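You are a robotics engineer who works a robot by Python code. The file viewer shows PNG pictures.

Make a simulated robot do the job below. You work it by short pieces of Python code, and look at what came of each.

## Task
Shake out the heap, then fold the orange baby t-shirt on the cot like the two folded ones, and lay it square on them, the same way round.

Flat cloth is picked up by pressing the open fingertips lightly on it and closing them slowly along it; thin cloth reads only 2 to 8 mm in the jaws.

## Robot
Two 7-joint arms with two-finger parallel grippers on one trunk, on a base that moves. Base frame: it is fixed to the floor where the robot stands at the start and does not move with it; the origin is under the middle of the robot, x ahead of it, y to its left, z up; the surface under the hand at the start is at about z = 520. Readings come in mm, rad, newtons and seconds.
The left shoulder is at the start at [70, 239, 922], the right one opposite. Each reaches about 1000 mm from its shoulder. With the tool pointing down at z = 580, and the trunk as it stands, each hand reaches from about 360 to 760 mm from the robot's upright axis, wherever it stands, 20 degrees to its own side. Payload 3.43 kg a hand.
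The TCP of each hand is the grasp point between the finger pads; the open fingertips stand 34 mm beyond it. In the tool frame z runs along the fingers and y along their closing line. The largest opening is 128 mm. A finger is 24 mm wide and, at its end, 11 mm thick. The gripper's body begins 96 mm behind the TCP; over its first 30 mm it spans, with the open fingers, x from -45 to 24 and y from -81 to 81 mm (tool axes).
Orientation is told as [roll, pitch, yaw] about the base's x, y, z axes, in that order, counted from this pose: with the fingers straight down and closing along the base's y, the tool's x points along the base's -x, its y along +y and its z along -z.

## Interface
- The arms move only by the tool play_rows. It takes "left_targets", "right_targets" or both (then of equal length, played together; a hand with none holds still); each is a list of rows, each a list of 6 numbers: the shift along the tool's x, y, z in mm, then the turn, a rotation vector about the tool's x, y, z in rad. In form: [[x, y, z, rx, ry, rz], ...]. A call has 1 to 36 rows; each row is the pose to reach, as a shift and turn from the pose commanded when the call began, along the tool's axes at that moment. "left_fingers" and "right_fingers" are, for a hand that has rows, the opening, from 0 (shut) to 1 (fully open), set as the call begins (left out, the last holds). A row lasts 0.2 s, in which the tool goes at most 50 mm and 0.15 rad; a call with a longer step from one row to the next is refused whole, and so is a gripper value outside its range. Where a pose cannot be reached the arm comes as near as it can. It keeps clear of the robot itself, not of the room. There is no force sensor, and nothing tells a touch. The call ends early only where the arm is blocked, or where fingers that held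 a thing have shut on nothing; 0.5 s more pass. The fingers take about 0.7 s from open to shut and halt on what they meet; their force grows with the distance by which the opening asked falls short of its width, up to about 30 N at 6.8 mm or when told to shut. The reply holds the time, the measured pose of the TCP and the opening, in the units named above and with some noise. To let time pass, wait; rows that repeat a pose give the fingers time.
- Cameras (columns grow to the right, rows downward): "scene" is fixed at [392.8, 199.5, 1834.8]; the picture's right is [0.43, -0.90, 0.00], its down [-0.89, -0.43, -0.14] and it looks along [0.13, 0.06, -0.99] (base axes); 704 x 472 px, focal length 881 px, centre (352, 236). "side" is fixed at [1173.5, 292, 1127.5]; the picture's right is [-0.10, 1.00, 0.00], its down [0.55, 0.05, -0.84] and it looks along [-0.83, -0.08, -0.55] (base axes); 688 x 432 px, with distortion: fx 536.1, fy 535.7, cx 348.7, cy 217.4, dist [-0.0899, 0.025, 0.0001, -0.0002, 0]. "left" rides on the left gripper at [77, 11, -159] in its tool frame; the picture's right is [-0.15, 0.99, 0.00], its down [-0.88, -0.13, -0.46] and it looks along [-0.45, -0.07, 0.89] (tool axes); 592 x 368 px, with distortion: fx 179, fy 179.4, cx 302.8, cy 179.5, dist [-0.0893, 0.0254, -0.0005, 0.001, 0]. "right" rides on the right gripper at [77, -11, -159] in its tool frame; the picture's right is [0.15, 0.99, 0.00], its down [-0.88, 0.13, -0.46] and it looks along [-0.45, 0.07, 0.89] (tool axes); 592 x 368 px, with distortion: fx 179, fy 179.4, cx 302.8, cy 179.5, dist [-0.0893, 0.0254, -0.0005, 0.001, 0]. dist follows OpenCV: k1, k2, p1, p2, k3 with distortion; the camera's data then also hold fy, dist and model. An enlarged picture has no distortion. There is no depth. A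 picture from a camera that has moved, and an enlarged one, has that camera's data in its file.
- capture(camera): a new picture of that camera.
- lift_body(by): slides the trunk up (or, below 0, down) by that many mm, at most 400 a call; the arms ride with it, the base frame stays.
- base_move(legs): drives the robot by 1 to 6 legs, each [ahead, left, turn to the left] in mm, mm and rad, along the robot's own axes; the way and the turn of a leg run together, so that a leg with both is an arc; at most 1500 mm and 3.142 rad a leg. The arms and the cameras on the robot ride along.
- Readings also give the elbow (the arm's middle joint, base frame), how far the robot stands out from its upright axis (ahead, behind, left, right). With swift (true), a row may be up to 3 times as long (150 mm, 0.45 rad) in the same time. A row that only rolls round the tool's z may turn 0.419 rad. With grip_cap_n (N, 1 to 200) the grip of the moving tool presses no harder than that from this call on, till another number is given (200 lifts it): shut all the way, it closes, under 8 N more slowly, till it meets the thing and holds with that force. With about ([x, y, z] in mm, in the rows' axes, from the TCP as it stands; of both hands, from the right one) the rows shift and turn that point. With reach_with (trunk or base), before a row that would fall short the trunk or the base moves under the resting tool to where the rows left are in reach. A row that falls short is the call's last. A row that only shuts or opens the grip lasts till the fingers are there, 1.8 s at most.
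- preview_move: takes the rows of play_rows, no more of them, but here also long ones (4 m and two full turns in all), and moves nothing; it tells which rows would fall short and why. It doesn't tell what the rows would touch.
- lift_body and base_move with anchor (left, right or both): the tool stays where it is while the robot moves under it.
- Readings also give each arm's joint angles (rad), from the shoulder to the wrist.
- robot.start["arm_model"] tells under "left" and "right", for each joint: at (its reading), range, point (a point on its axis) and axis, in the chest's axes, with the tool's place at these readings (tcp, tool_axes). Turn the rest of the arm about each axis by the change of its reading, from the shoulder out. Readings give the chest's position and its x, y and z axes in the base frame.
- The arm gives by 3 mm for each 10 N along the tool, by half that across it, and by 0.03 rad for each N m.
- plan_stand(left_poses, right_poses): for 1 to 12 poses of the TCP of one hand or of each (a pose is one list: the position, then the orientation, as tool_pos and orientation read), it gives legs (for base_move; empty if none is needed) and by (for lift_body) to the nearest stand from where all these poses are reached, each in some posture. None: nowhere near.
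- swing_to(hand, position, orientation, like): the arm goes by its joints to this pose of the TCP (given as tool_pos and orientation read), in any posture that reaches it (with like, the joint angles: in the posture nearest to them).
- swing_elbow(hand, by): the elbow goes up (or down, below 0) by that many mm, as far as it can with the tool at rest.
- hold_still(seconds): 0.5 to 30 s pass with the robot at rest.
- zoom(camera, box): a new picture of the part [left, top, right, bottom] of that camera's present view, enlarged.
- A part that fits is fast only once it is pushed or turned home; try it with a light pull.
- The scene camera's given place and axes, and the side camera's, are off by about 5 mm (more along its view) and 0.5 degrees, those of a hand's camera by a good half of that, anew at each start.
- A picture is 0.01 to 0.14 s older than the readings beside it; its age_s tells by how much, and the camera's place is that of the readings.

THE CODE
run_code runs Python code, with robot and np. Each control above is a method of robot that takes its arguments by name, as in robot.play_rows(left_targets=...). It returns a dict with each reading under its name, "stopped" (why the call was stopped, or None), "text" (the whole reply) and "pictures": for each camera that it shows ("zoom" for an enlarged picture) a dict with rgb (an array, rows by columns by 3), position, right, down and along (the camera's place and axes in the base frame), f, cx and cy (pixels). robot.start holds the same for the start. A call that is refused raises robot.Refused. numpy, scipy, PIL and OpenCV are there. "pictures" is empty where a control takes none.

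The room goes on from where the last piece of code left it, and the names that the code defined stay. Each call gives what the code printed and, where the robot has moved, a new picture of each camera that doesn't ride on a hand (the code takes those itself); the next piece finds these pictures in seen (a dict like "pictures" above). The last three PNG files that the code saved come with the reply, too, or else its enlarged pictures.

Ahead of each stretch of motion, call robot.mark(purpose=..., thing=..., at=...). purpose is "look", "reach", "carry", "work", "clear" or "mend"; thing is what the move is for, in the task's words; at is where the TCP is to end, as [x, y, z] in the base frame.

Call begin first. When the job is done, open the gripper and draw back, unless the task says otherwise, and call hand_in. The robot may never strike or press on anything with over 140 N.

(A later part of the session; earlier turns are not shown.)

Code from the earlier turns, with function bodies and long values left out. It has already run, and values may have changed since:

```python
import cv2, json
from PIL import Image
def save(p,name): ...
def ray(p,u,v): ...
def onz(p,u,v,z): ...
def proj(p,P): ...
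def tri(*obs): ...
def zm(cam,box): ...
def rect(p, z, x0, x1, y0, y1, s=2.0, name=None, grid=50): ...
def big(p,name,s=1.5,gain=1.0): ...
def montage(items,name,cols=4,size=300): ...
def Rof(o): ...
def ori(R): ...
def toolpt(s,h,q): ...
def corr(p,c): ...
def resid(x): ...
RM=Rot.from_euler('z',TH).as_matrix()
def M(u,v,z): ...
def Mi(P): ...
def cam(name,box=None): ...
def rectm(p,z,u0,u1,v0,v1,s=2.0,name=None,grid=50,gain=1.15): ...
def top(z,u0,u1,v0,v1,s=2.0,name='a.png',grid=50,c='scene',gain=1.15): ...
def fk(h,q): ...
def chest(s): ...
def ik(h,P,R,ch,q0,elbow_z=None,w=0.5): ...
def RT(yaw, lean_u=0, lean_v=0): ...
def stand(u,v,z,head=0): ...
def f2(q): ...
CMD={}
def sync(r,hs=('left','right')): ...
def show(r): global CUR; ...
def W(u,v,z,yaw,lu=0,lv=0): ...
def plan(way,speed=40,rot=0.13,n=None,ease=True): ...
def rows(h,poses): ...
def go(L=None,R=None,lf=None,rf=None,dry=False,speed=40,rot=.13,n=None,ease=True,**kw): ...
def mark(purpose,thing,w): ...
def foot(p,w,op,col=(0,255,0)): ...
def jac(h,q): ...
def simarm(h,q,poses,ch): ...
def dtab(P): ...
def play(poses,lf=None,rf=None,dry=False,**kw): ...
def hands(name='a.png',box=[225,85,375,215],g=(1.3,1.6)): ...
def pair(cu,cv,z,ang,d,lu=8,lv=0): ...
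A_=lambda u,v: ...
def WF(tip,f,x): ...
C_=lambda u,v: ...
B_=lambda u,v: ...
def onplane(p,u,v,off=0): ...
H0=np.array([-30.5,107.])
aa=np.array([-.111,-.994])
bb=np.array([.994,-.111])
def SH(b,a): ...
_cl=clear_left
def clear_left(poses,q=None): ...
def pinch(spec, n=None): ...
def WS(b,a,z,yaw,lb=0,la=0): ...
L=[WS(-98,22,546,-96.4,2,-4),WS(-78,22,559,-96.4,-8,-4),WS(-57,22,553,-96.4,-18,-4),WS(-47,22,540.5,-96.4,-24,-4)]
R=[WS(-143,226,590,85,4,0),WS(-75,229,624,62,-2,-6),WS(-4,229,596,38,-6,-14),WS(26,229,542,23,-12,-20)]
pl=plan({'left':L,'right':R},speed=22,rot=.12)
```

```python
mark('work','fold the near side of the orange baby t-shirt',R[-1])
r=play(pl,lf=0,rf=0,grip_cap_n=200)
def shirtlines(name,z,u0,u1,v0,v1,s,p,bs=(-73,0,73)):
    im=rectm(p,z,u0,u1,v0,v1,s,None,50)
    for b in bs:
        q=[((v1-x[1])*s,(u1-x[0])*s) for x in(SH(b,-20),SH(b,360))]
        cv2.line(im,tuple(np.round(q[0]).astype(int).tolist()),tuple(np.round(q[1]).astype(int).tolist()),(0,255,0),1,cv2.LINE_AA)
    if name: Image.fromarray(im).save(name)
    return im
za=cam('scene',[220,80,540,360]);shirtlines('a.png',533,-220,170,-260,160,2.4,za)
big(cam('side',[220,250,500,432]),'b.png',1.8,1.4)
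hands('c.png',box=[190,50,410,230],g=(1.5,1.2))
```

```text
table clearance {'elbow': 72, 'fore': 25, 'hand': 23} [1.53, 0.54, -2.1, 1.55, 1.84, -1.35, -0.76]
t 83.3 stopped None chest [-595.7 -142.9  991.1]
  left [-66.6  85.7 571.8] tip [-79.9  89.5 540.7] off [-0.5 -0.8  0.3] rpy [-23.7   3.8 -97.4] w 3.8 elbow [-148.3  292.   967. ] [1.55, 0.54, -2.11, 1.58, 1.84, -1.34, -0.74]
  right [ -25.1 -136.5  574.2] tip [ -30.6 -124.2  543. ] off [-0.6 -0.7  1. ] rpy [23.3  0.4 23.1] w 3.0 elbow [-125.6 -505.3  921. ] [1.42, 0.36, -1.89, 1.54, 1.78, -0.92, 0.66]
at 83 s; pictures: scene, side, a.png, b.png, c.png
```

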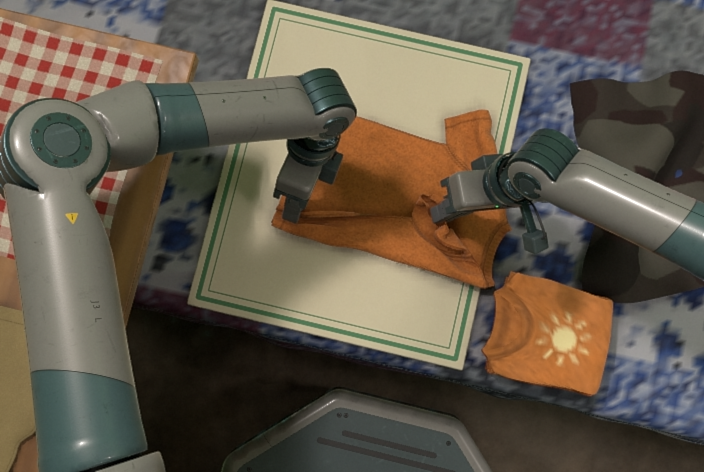

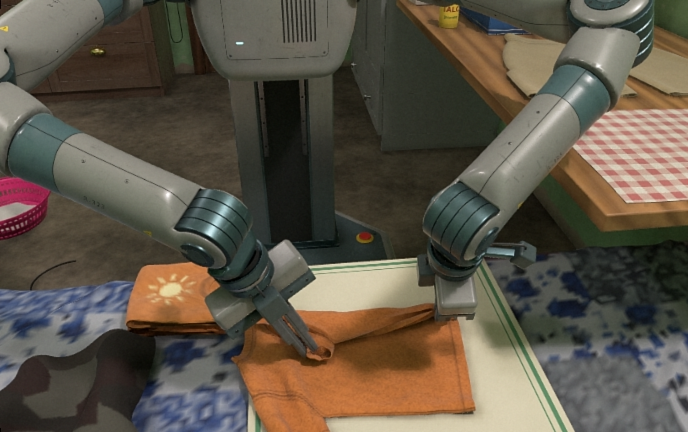

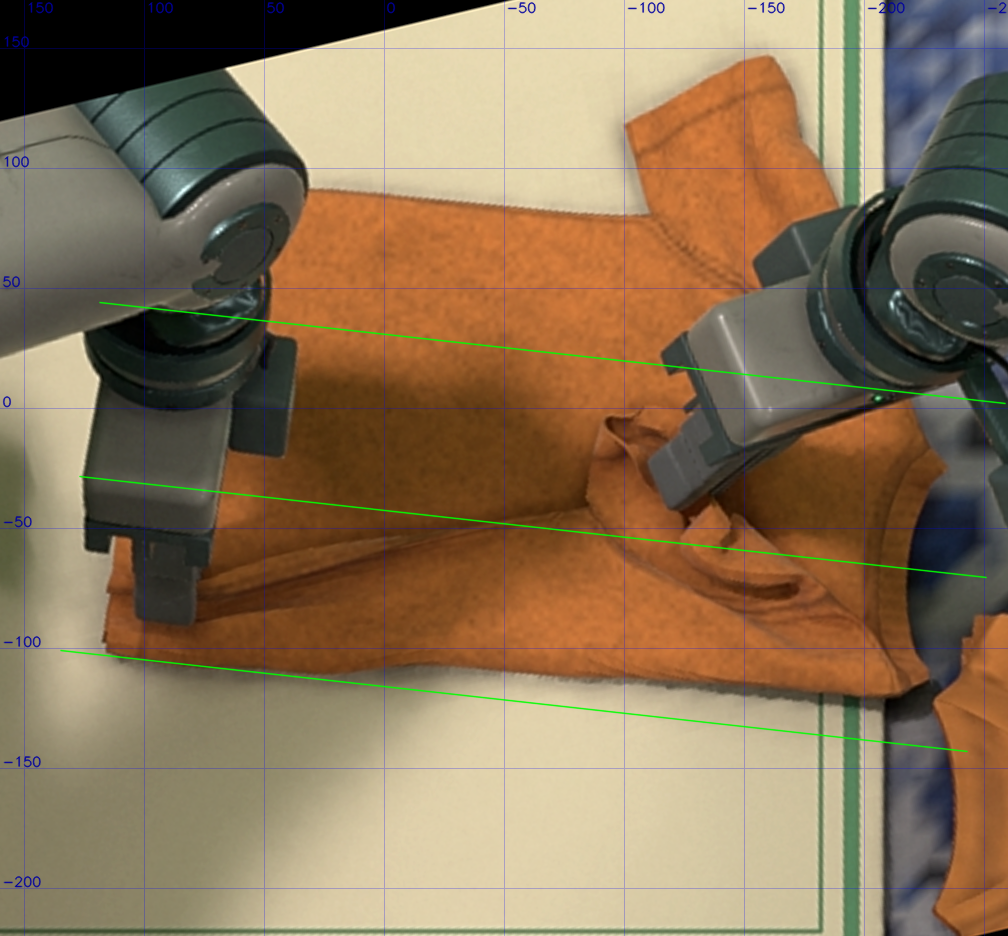

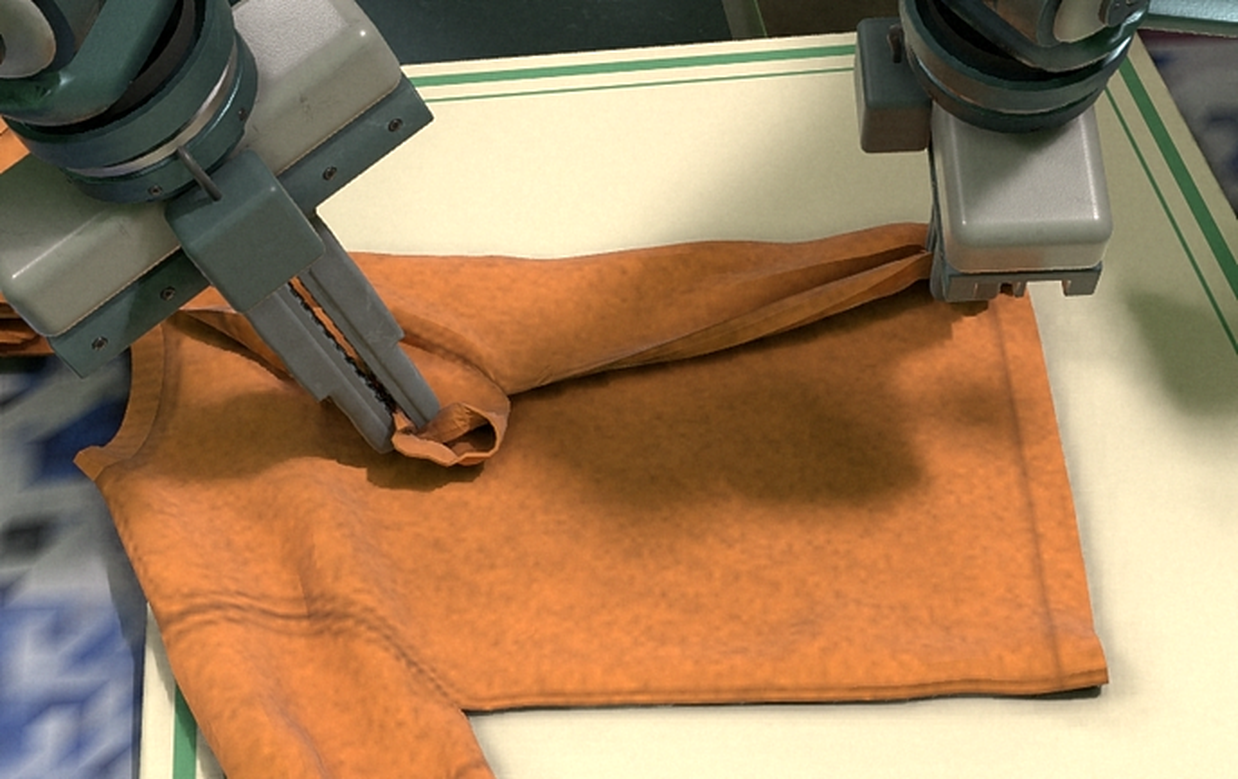

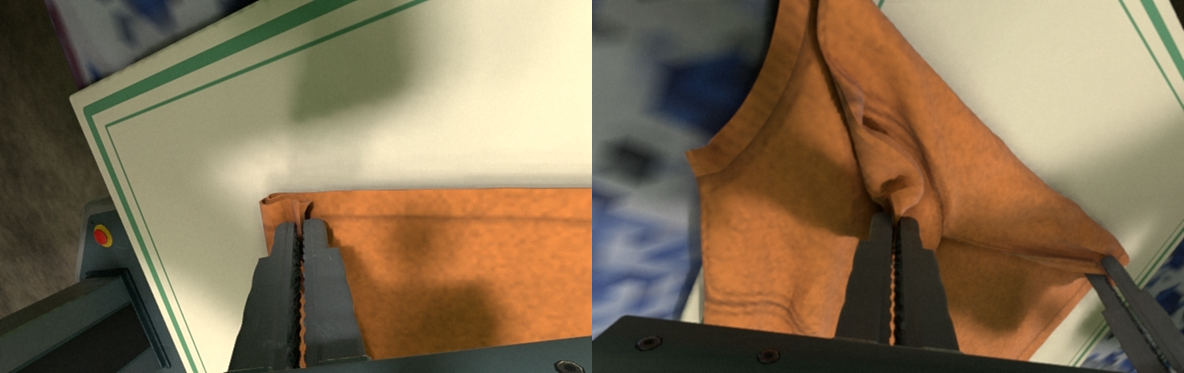

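```python
R=[WS(-8,230,582,30,-8,-14),WS(-66,232,594,42,0,-8),WS(-32,230,580,32,-6,-14),WS(2,229,543,23,-12,-20)]
mark('work','fold the near side of the orange baby t-shirt',R[-1])
r=go(R=R,speed=22,rot=.12)
za=cam('scene',[220,80,540,360]);shirtlines('a.png',533,-220,170,-260,160,2.4,za)
big(cam('side',[220,250,500,432]),'b.png',1.8,1.4)
hands('c.png',box=[190,50,410,230],g=(1.5,1.2))
```

```text
t 86.1 stopped None chest [-595.7 -142.9  991.6]
  left [-66.2  85.9 571.6] tip [-79.7  89.7 540.6] off [-0.  -0.6  0.1] rpy [-24.2   3.6 -97.5] w 3.8 elbow [-148.5  291.1  966. ] [1.55, 0.54, -2.11, 1.57, 1.84, -1.34, -0.76]
  right [ -48.9 -133.2  575.3] tip [ -54.5 -121.1  544. ] off [-0.6 -0.2  1.1] rpy [23.1  0.6 23.2] w 3.0 elbow [-125.4 -509.5  926. ] [1.44, 0.37, -1.92, 1.63, 1.74, -0.89, 0.74]
at 86 s; pictures: scene, side, a.png, b.png, c.png
```

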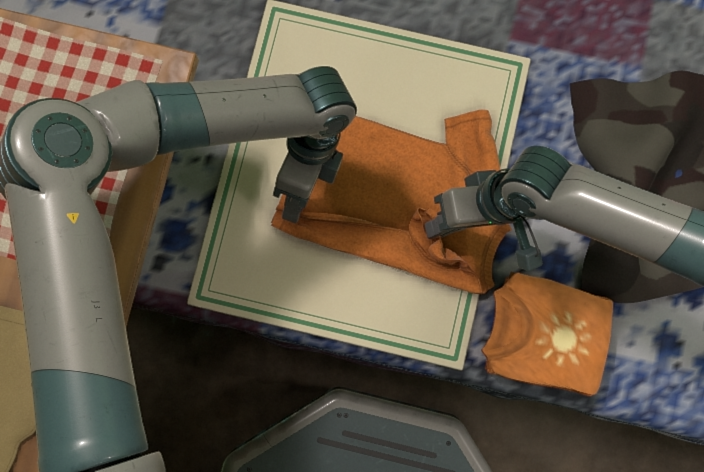

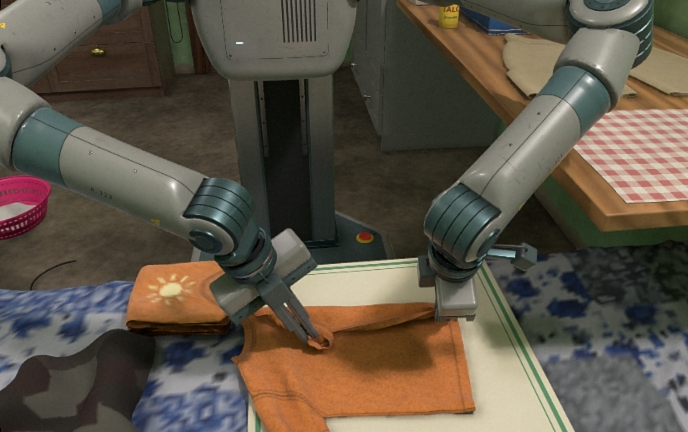

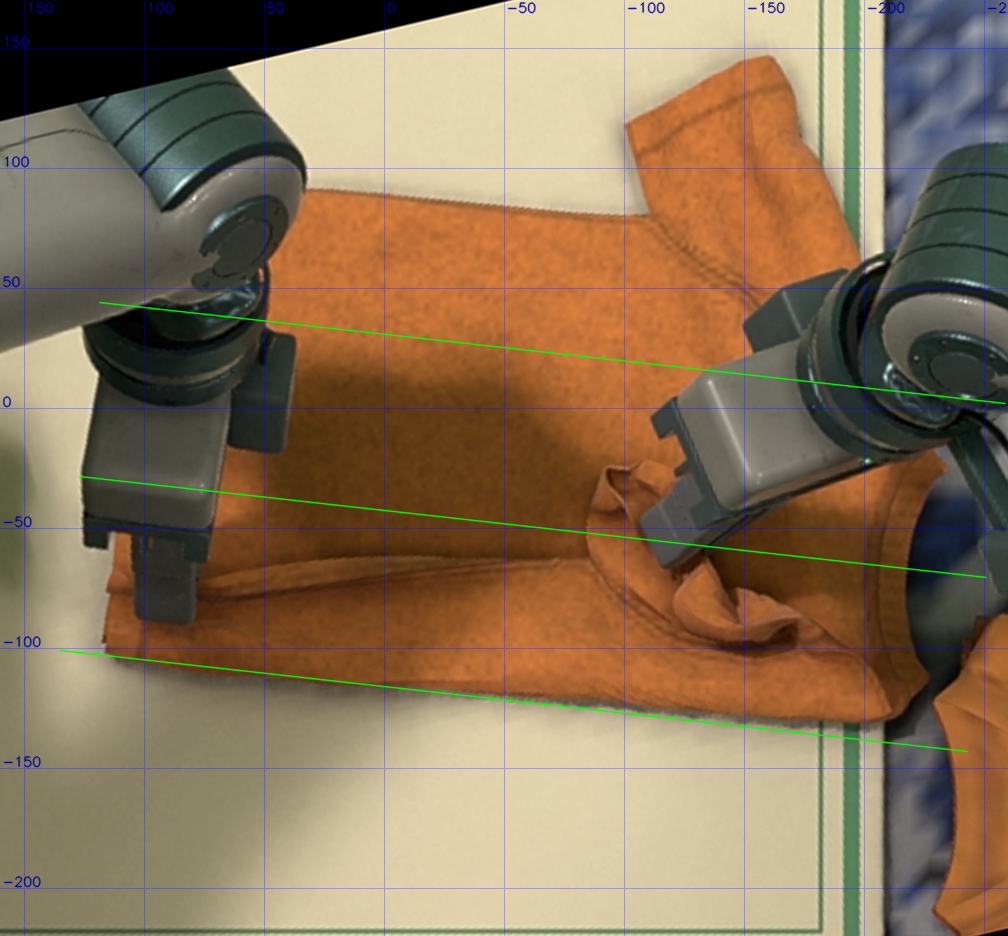

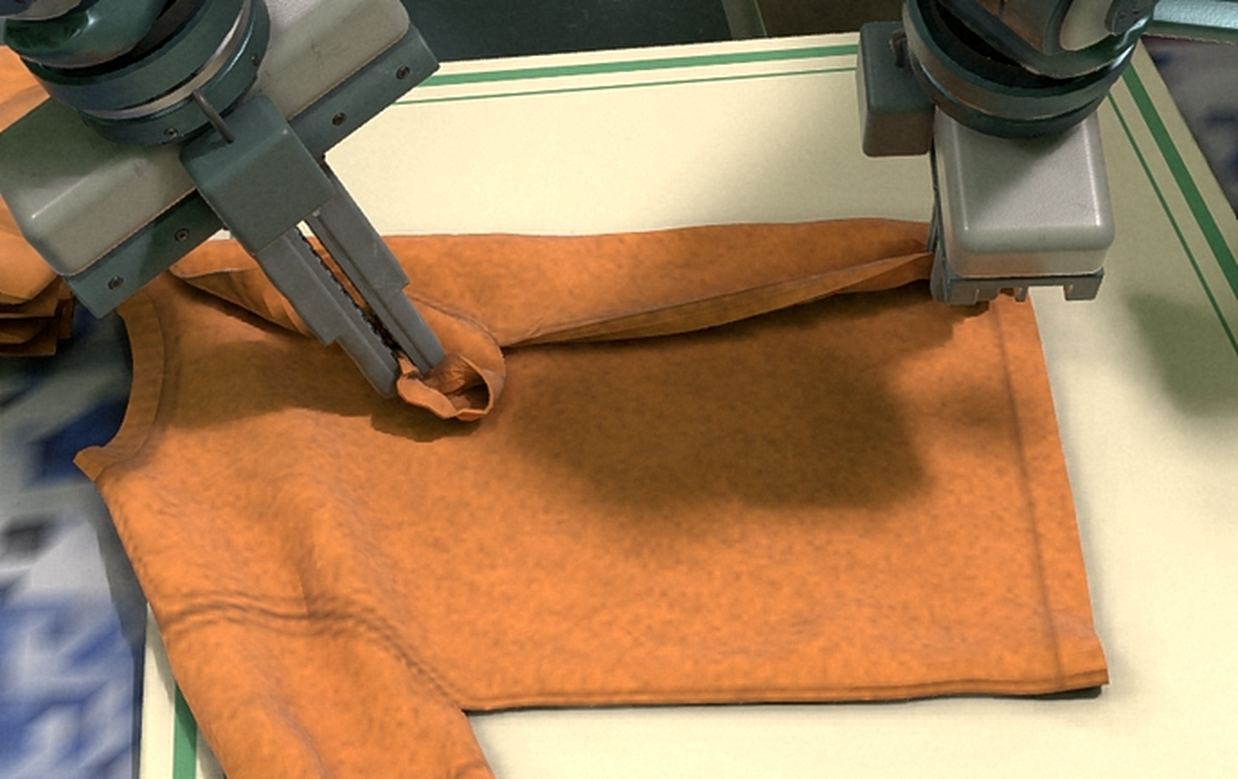

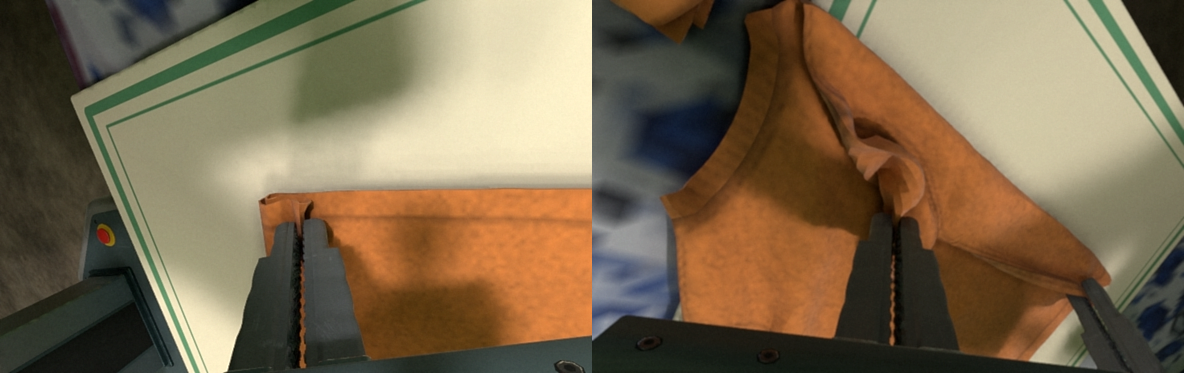

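```python
r=go(R=[WS(-12,238,570,25,-12,-24),WS(-8,243,549,23,-14,-30)],n=4)
gl2=SH(122,27);gr2=np.array([128.5,-132.6])
L=[WS(-44,22,546,-96.4,-26,-4),WS(-25,22,585,-96.4,-24,-4),WS(70,25,630,-96.4,-10,-2),W(*gl2,600,-96.4,-3,2)]
R=[WS(-6,248,556,23,-14,-30),WS(8,272,600,30,-10,-24),W(70,-160,640,80,-2,8),W(*gr2,600,115.4,-1,0)]
pl=plan({'left':L,'right':R},speed=42,rot=.14)
pl={h:[CMD[h]]+p for h,p in pl.items()}
mark('reach','far side of the orange baby t-shirt',W(*gr2,528,115))
r=play(pl,lf=30,rf=30)
za=cam('scene',[220,80,540,360]);shirtlines('a.png',533,-220,170,-260,160,2.4,za)
zl=cam('left',[150,40,450,240]);zr=cam('right',[150,40,450,240])
a=shirtlines(None,533,-160,170,-10,160,3,zl);b=shirtlines(None,533,-160,170,-260,-60,3,zr)
Image.fromarray(np.hstack([a,b])).save('b.png')
```

```text
t 87.6 stopped None chest [-595.7 -143.1  991.6]
  left [-66.2  85.9 571.6] tip [-79.7  89.7 540.6] off [-0.  -0.6  0.1] rpy [-24.2   3.6 -97.5] w 3.8 elbow [-148.3  292.   966. ] [1.55, 0.54, -2.11, 1.57, 1.84, -1.34, -0.76]
  right [ -59.9 -151.9  578.6] tip [ -65.7 -134.3  550.1] off [-0.4 -0.6  1.1] rpy [33.  -2.5 22.2] w 3.0 elbow [-152.2 -563.   899. ] [1.35, 0.5, -1.84, 1.69, 1.79, -0.8, 0.6]
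t 91.8 stopped None chest [-595.1 -142.5  990.4]
  left [ 89.4  65.3 633.7] tip [ 87.7  66.4 599.8] off [-0.1 -0.1 -0.2] rpy [ -3.1   1.5 -96.5] w 30.0 elbow [-135.3  266.8 1001. ] [1.64, 0.48, -2.03, 1.36, 1.74, -1.22, -0.85]
  right [ 128.4 -132.5  634.6] tip [ 127.8 -132.5  600.6] off [-0.7  0.1  0.6] rpy [  0.9  -0.4 115.5] w 30.0 elbow [-102.9 -366.   958. ] [1.52, 0.03, -1.86, 0.93, 1.71, -1.32, -1.13]
at 92 s; pictures: scene, side, a.png, b.png
```

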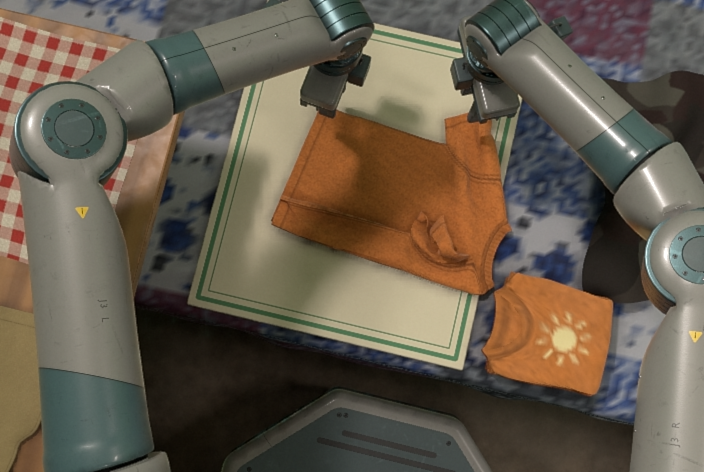

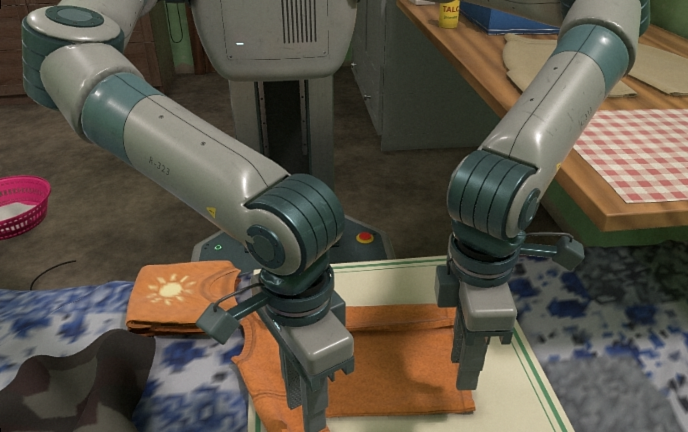

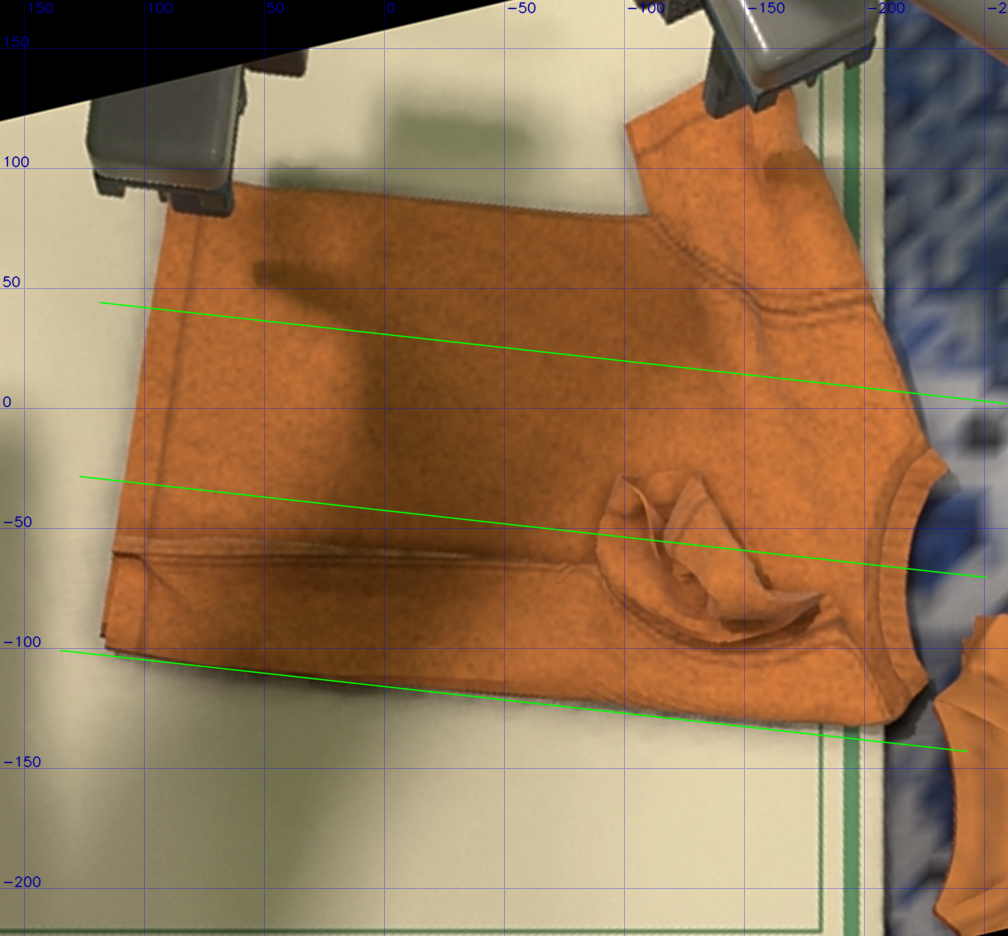

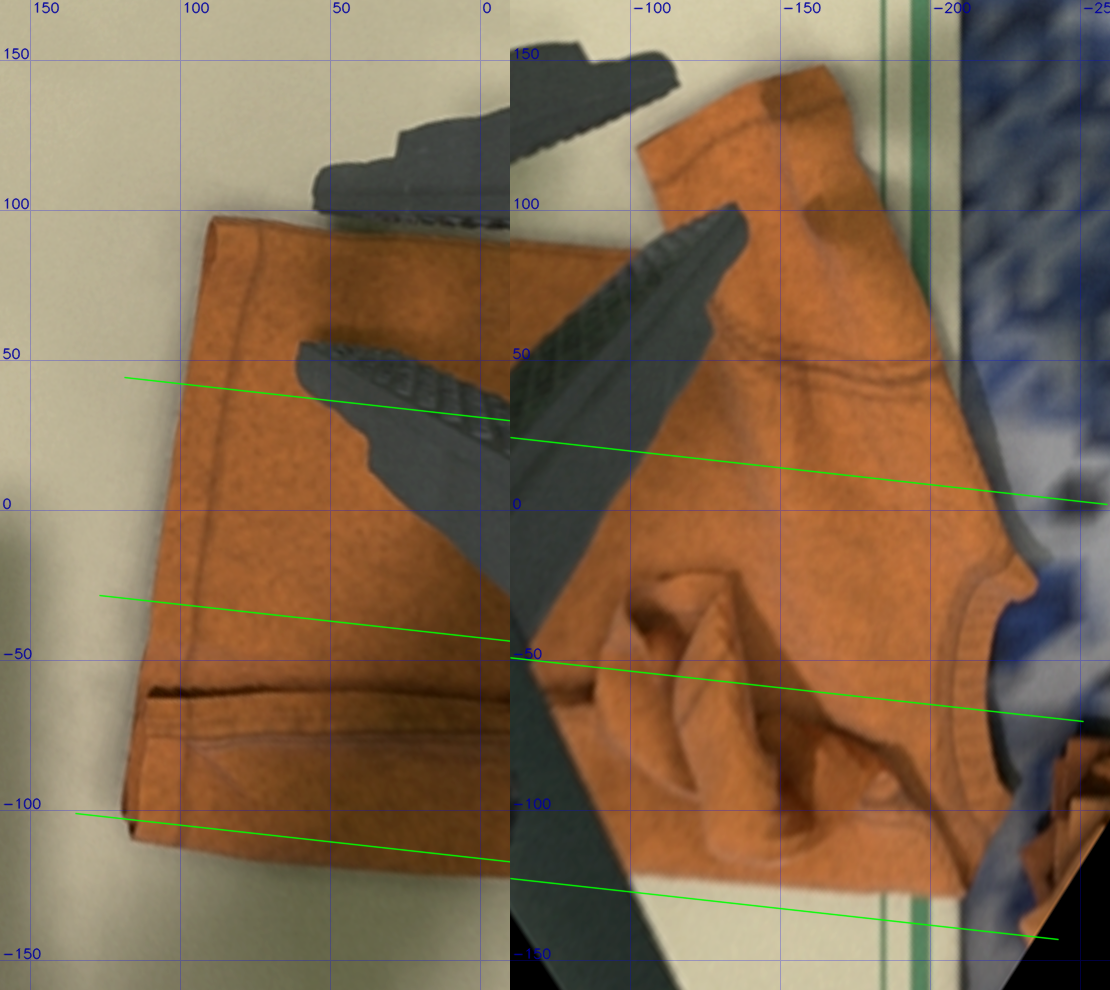

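```python
za=cam('scene',[395,195,500,290]);big(za,'a.png',1.8,1.5)
q=proj(cam('right'),M(-60,-140,540))[0];print(q)
zr=cam('right',[int(q[0]-45),int(q[1]-45),int(q[0]+45),int(q[1]+45)]);big(zr,'b.png',2,1.6)
q=proj(cam('left'),M(-60,-140,540))[0];print(q)
zl=cam('left',[int(q[0]-45),int(q[1]-45),int(q[0]+45),int(q[1]+45)]);big(zl,'c.png',2,1.6)
```

```text
[393.5 201.7]
[262.3 258.2]
at 92 s; pictures: a.png, b.png, c.png
```

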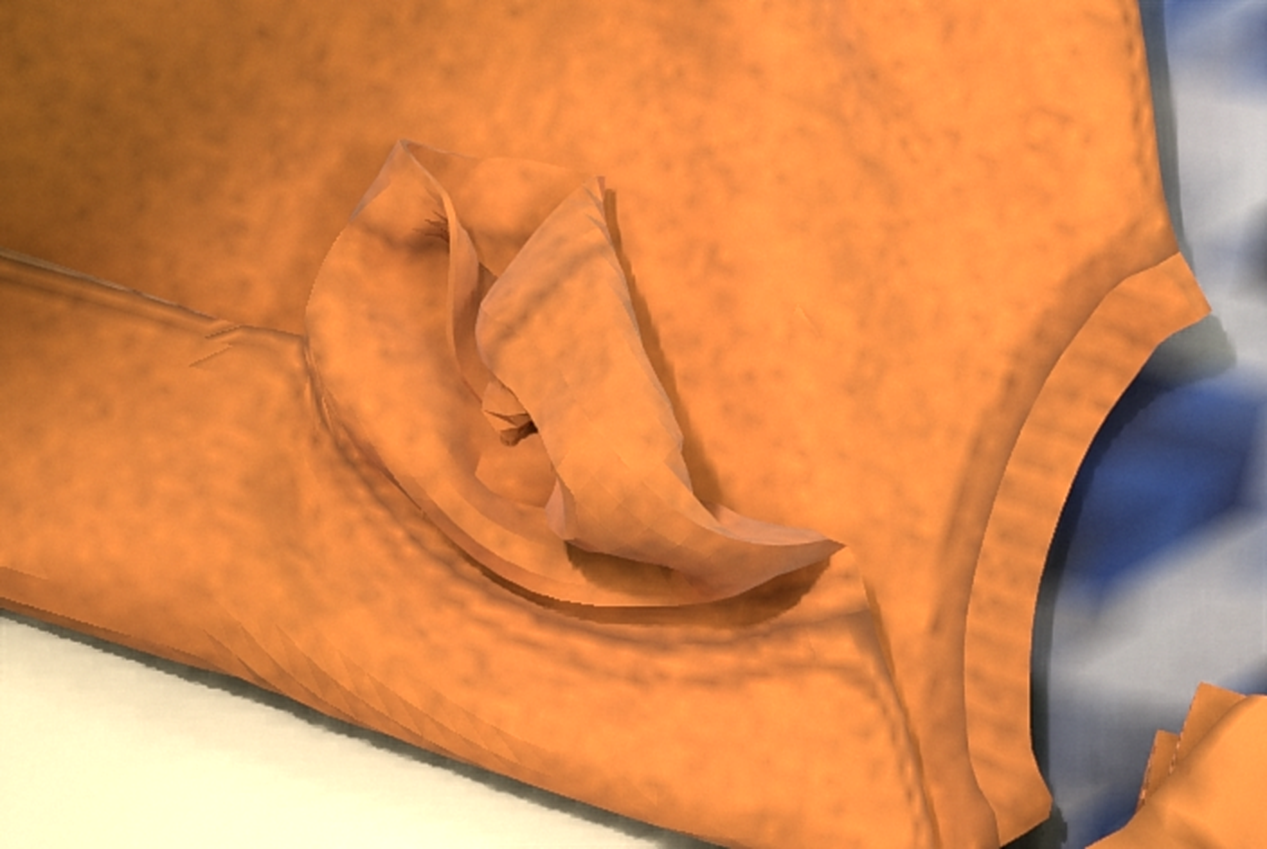

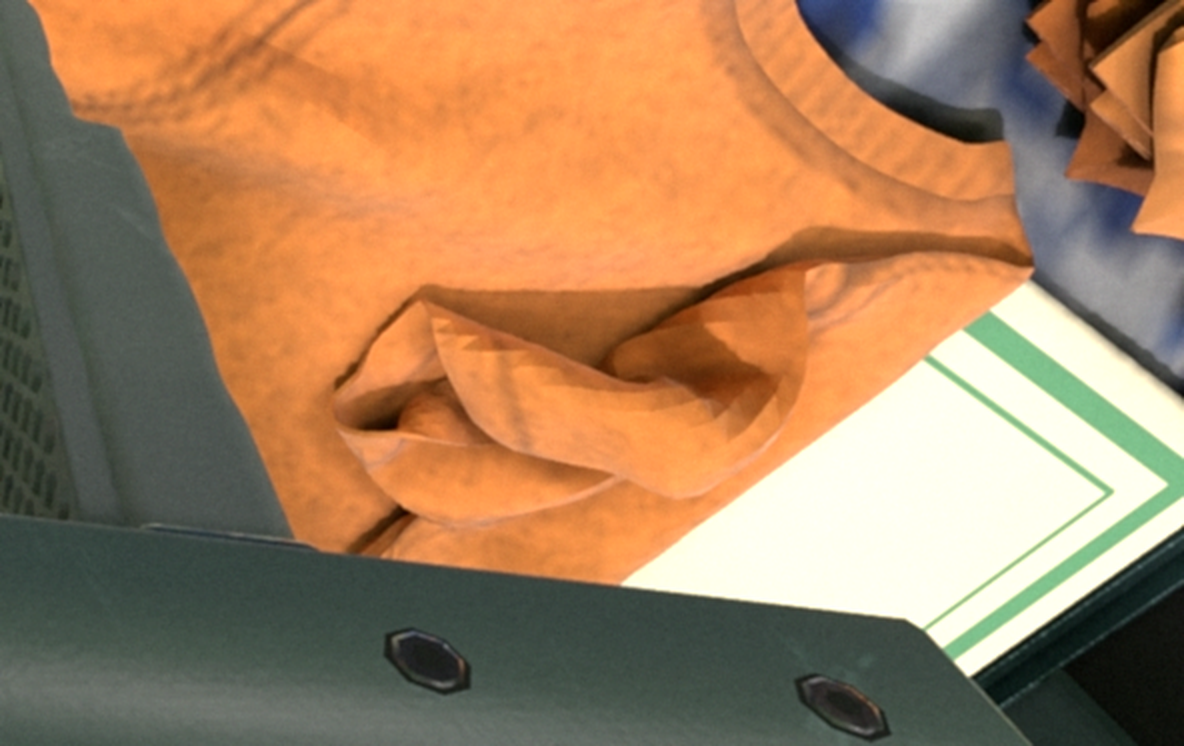

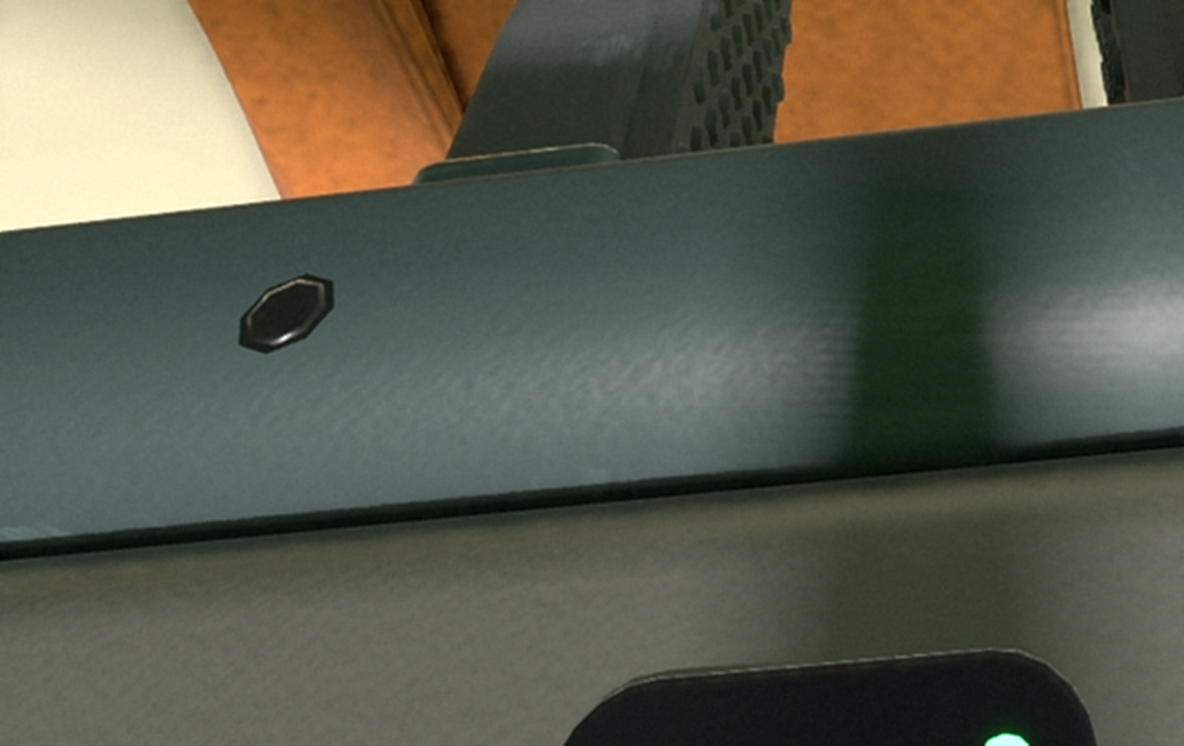

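```python
A_=lambda u,v:(za,u/1.8,v/1.8);C_=lambda u,v:(zr,u/2,v/2)
def ba(P): d=np.array(P[:2])-H0;return np.round([d@bb,d@aa],1)
for n,obs in[('cuff top',[A_(602,180),C_(430,302)]),('cuff under',[A_(402,141),C_(336,395)]),('upper layer',[A_(480,315),C_(470,425)]),('ridge',[A_(682,440),C_(665,380)]),('hump',[A_(560,530),C_(685,497)]),('kink',[A_(840,545),C_(803,268)]),('shoulder fold',[A_(930,849),C_(1030,272)])]:
    P,e=tri(*obs);print(n,Mi(P),ba(Mi(P)),e)
```

```text
cuff top [ -26.5 -132.2  530.5] [ 30.5 237.3] [0.1, 0.1]
cuff under [-27.9 -99.7 527.7] [ 25.5 205.2] [1.7, 1.7]
upper layer [ -54.1 -115.9  535.8] [  1.3 224.2] [1.1, 1.1]
ridge [ -68.9 -151.8  548.7] [ -9.4 261.5] [1.5, 1.5]
hump [ -89.  -134.9  556.3] [-31.3 246.9] [1.7, 1.7]
kink [ -79.  -183.7  540.2] [-15.9 294.3] [0.6, 0.6]
shoulder fold [-124.3 -209.6  536.8] [-58.1 325.1] [1.0, 1.0]
at 92 s; pictures: none, as the robot has not moved
```

```python
rd=np.array([.907,.42]);rn=np.array([-.42,.907])
g=np.array([-26.5,-132.2])-19*rd+7*rn
mark('mend','bunched sleeve of the orange baby t-shirt',W(*g,533,25))
r=go(R=[W(20,-133,600,55),W(*g,572,27),W(*g,533,25)],rf=35,speed=40,rot=.14)
zr=cam('right',[240,90,360,200]);big(zr,'b.png',1.6,1.3)
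big(cam('side',[250,290,370,380]),'a.png',1.6,1.4)
```

```text
t 95.4 stopped None chest [-595.7 -142.7  992.4]
  left [ 89.2  65.1 633.8] tip [ 87.5  66.1 599.9] off [-0.4 -0.4 -0.1] rpy [ -3.1   1.5 -96.5] w 30.0 elbow [-135.5  265.8 1002. ] [1.63, 0.48, -2.03, 1.36, 1.74, -1.22, -0.85]
  right [ -47.3 -133.9  569. ] tip [ -47.3 -133.9  535. ] off [-0.7 -0.1  2. ] rpy [ 0.   0.  25.1] w 35.0 elbow [-106.  -432.8  957. ] [1.52, 0.18, -2.02, 1.65, 1.47, -1.12, 1.06]
at 95 s; pictures: scene, side, b.png, a.png
```

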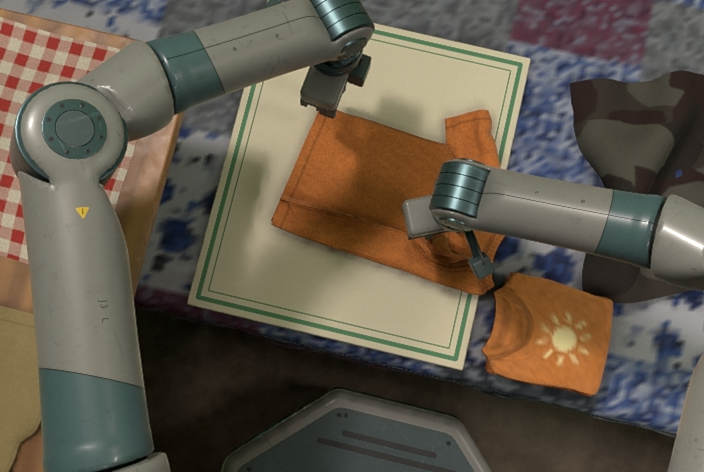

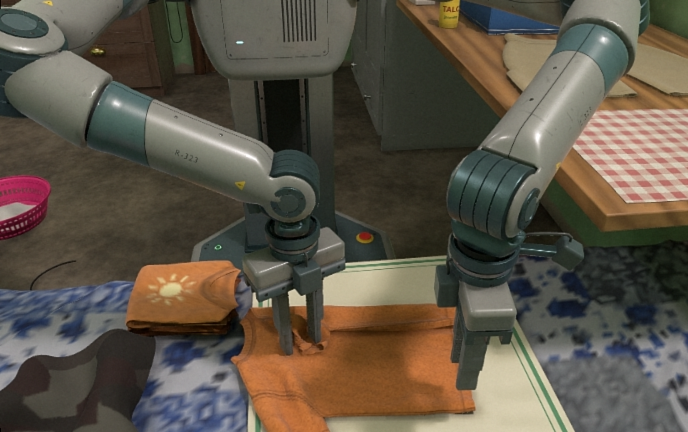

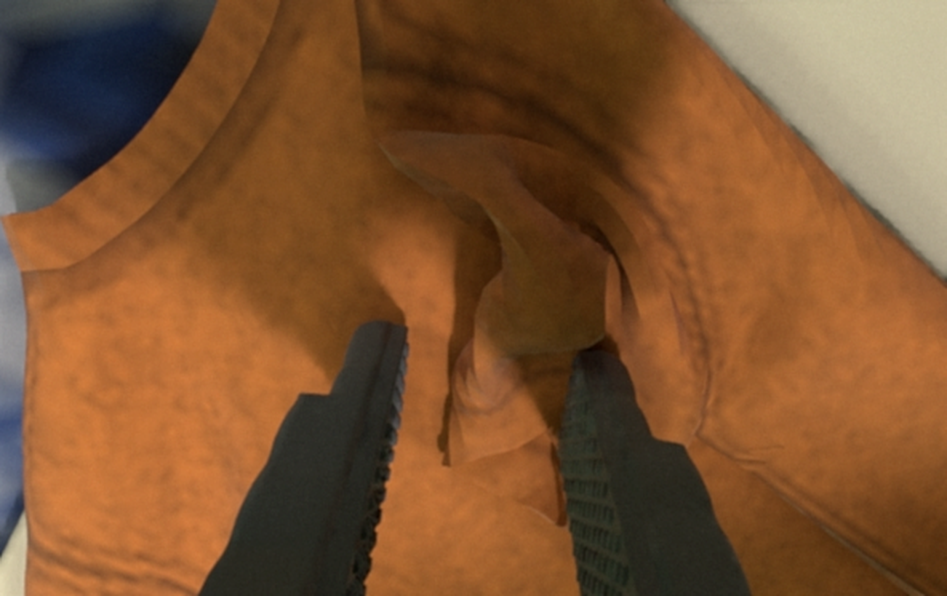

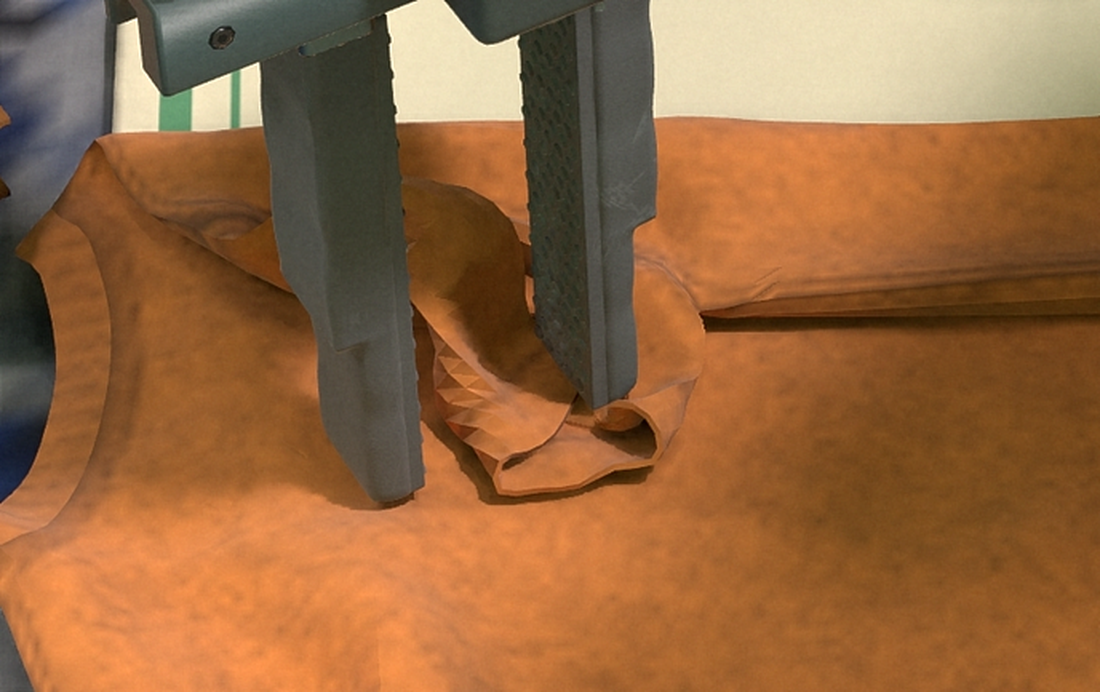

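```python
r=pinch({'right':([*(6*rn),2],31)})
zr=cam('right',[240,90,360,200]);big(zr,'b.png',1.6,1.3)
big(cam('side',[250,290,370,380]),'a.png',1.6,1.4)
```

```text
t 97.8 stopped None chest [-595.5 -142.6  992.4]
  left [ 89.4  65.1 633.7] tip [ 87.7  66.2 599.8] off [-0.1 -0.3 -0.2] rpy [ -3.1   1.5 -96.5] w 30.0 elbow [-135.5  265.8 1002. ] [1.63, 0.48, -2.03, 1.36, 1.74, -1.22, -0.85]
  right [ -49.9 -128.8  569.9] tip [ -50.  -128.7  535.9] off [-0.7 -0.4  0.9] rpy [ 0.2  0.  24.9] w 3.4 elbow [-105.3 -429.9  957. ] [1.52, 0.18, -2.01, 1.65, 1.47, -1.12, 1.07]
at 98 s; pictures: scene, side, b.png, a.png
```

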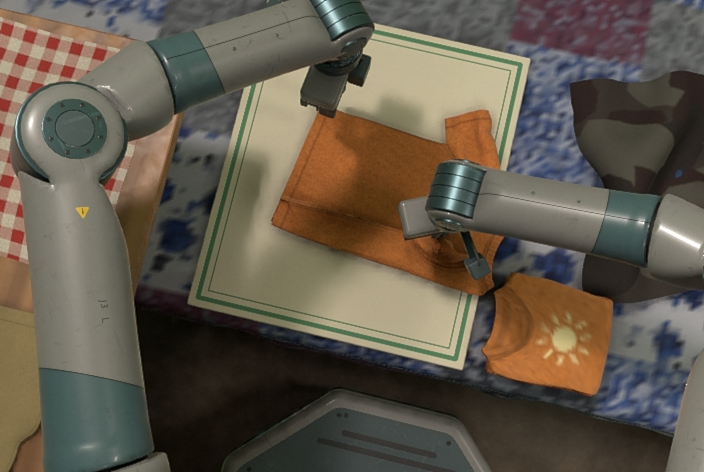

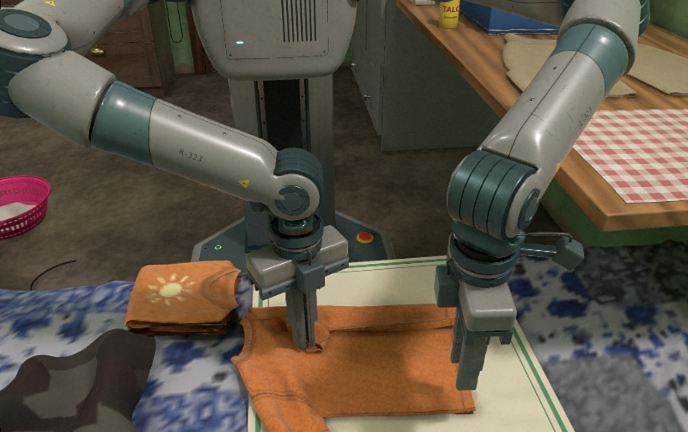

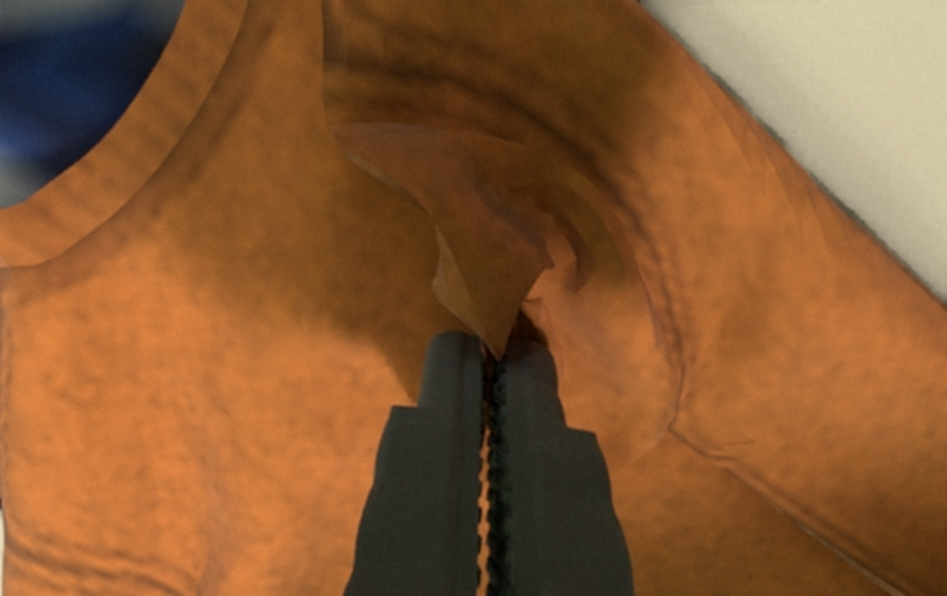

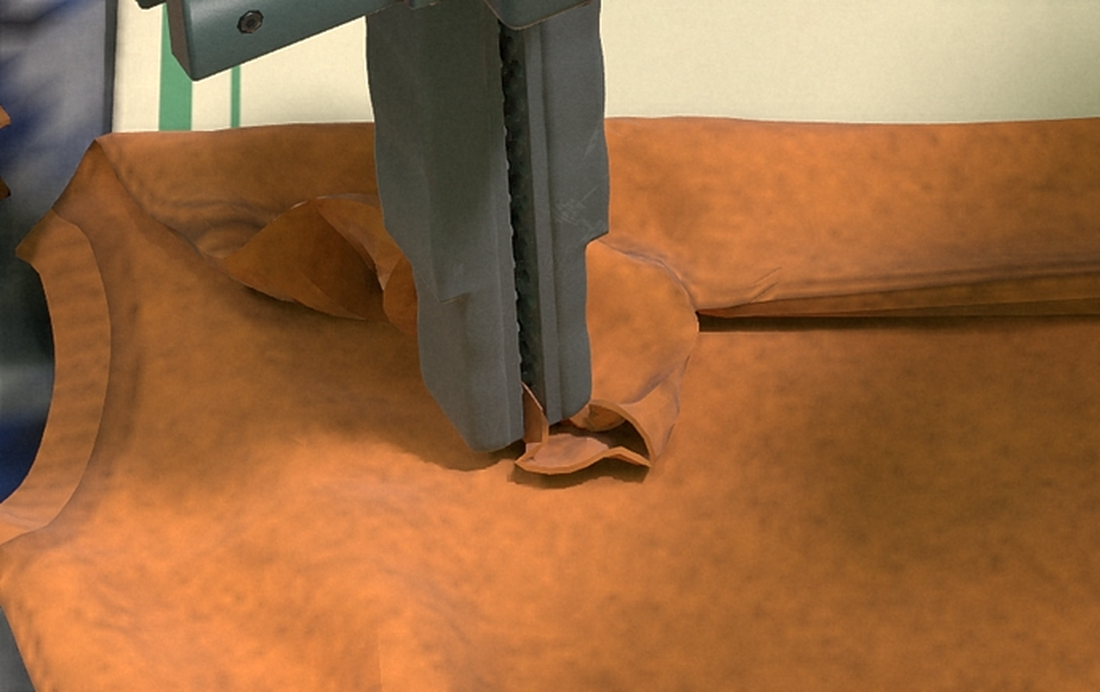

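```python
r=go(R=[WS(20,243,547,20,0,-3),WS(42,249,541,15,0,-6)],rf=0,grip_cap_n=200,n=6)
zr=cam('right',[220,70,370,200]);big(zr,'b.png',1.6,1.3)
big(cam('side',[240,290,370,390]),'a.png',1.6,1.4)
za=cam('scene',[380,130,520,310]);shirtlines('c.png',533,-160,40,-250,-50,4,za);
```

```text
t 99.5 stopped None chest [-595.3 -142.9  990.5]
  left [ 89.4  65.1 633.8] tip [ 87.7  66.2 599.9] off [-0.1 -0.3 -0.1] rpy [ -3.1   1.5 -96.5] w 30.0 elbow [-135.3  266.8 1001. ] [1.63, 0.48, -2.03, 1.36, 1.74, -1.22, -0.85]
  right [ -17.8 -149.   575.8] tip [ -17.5 -145.5  542. ] off [-1.  -0.3  1. ] rpy [ 5.6 -2.  15. ] w 3.0 elbow [-111.7 -469.4  954. ] [1.51, 0.27, -1.98, 1.63, 1.49, -1.04, 1.12]
at 100 s; pictures: scene, side, b.png, a.png, c.png
```

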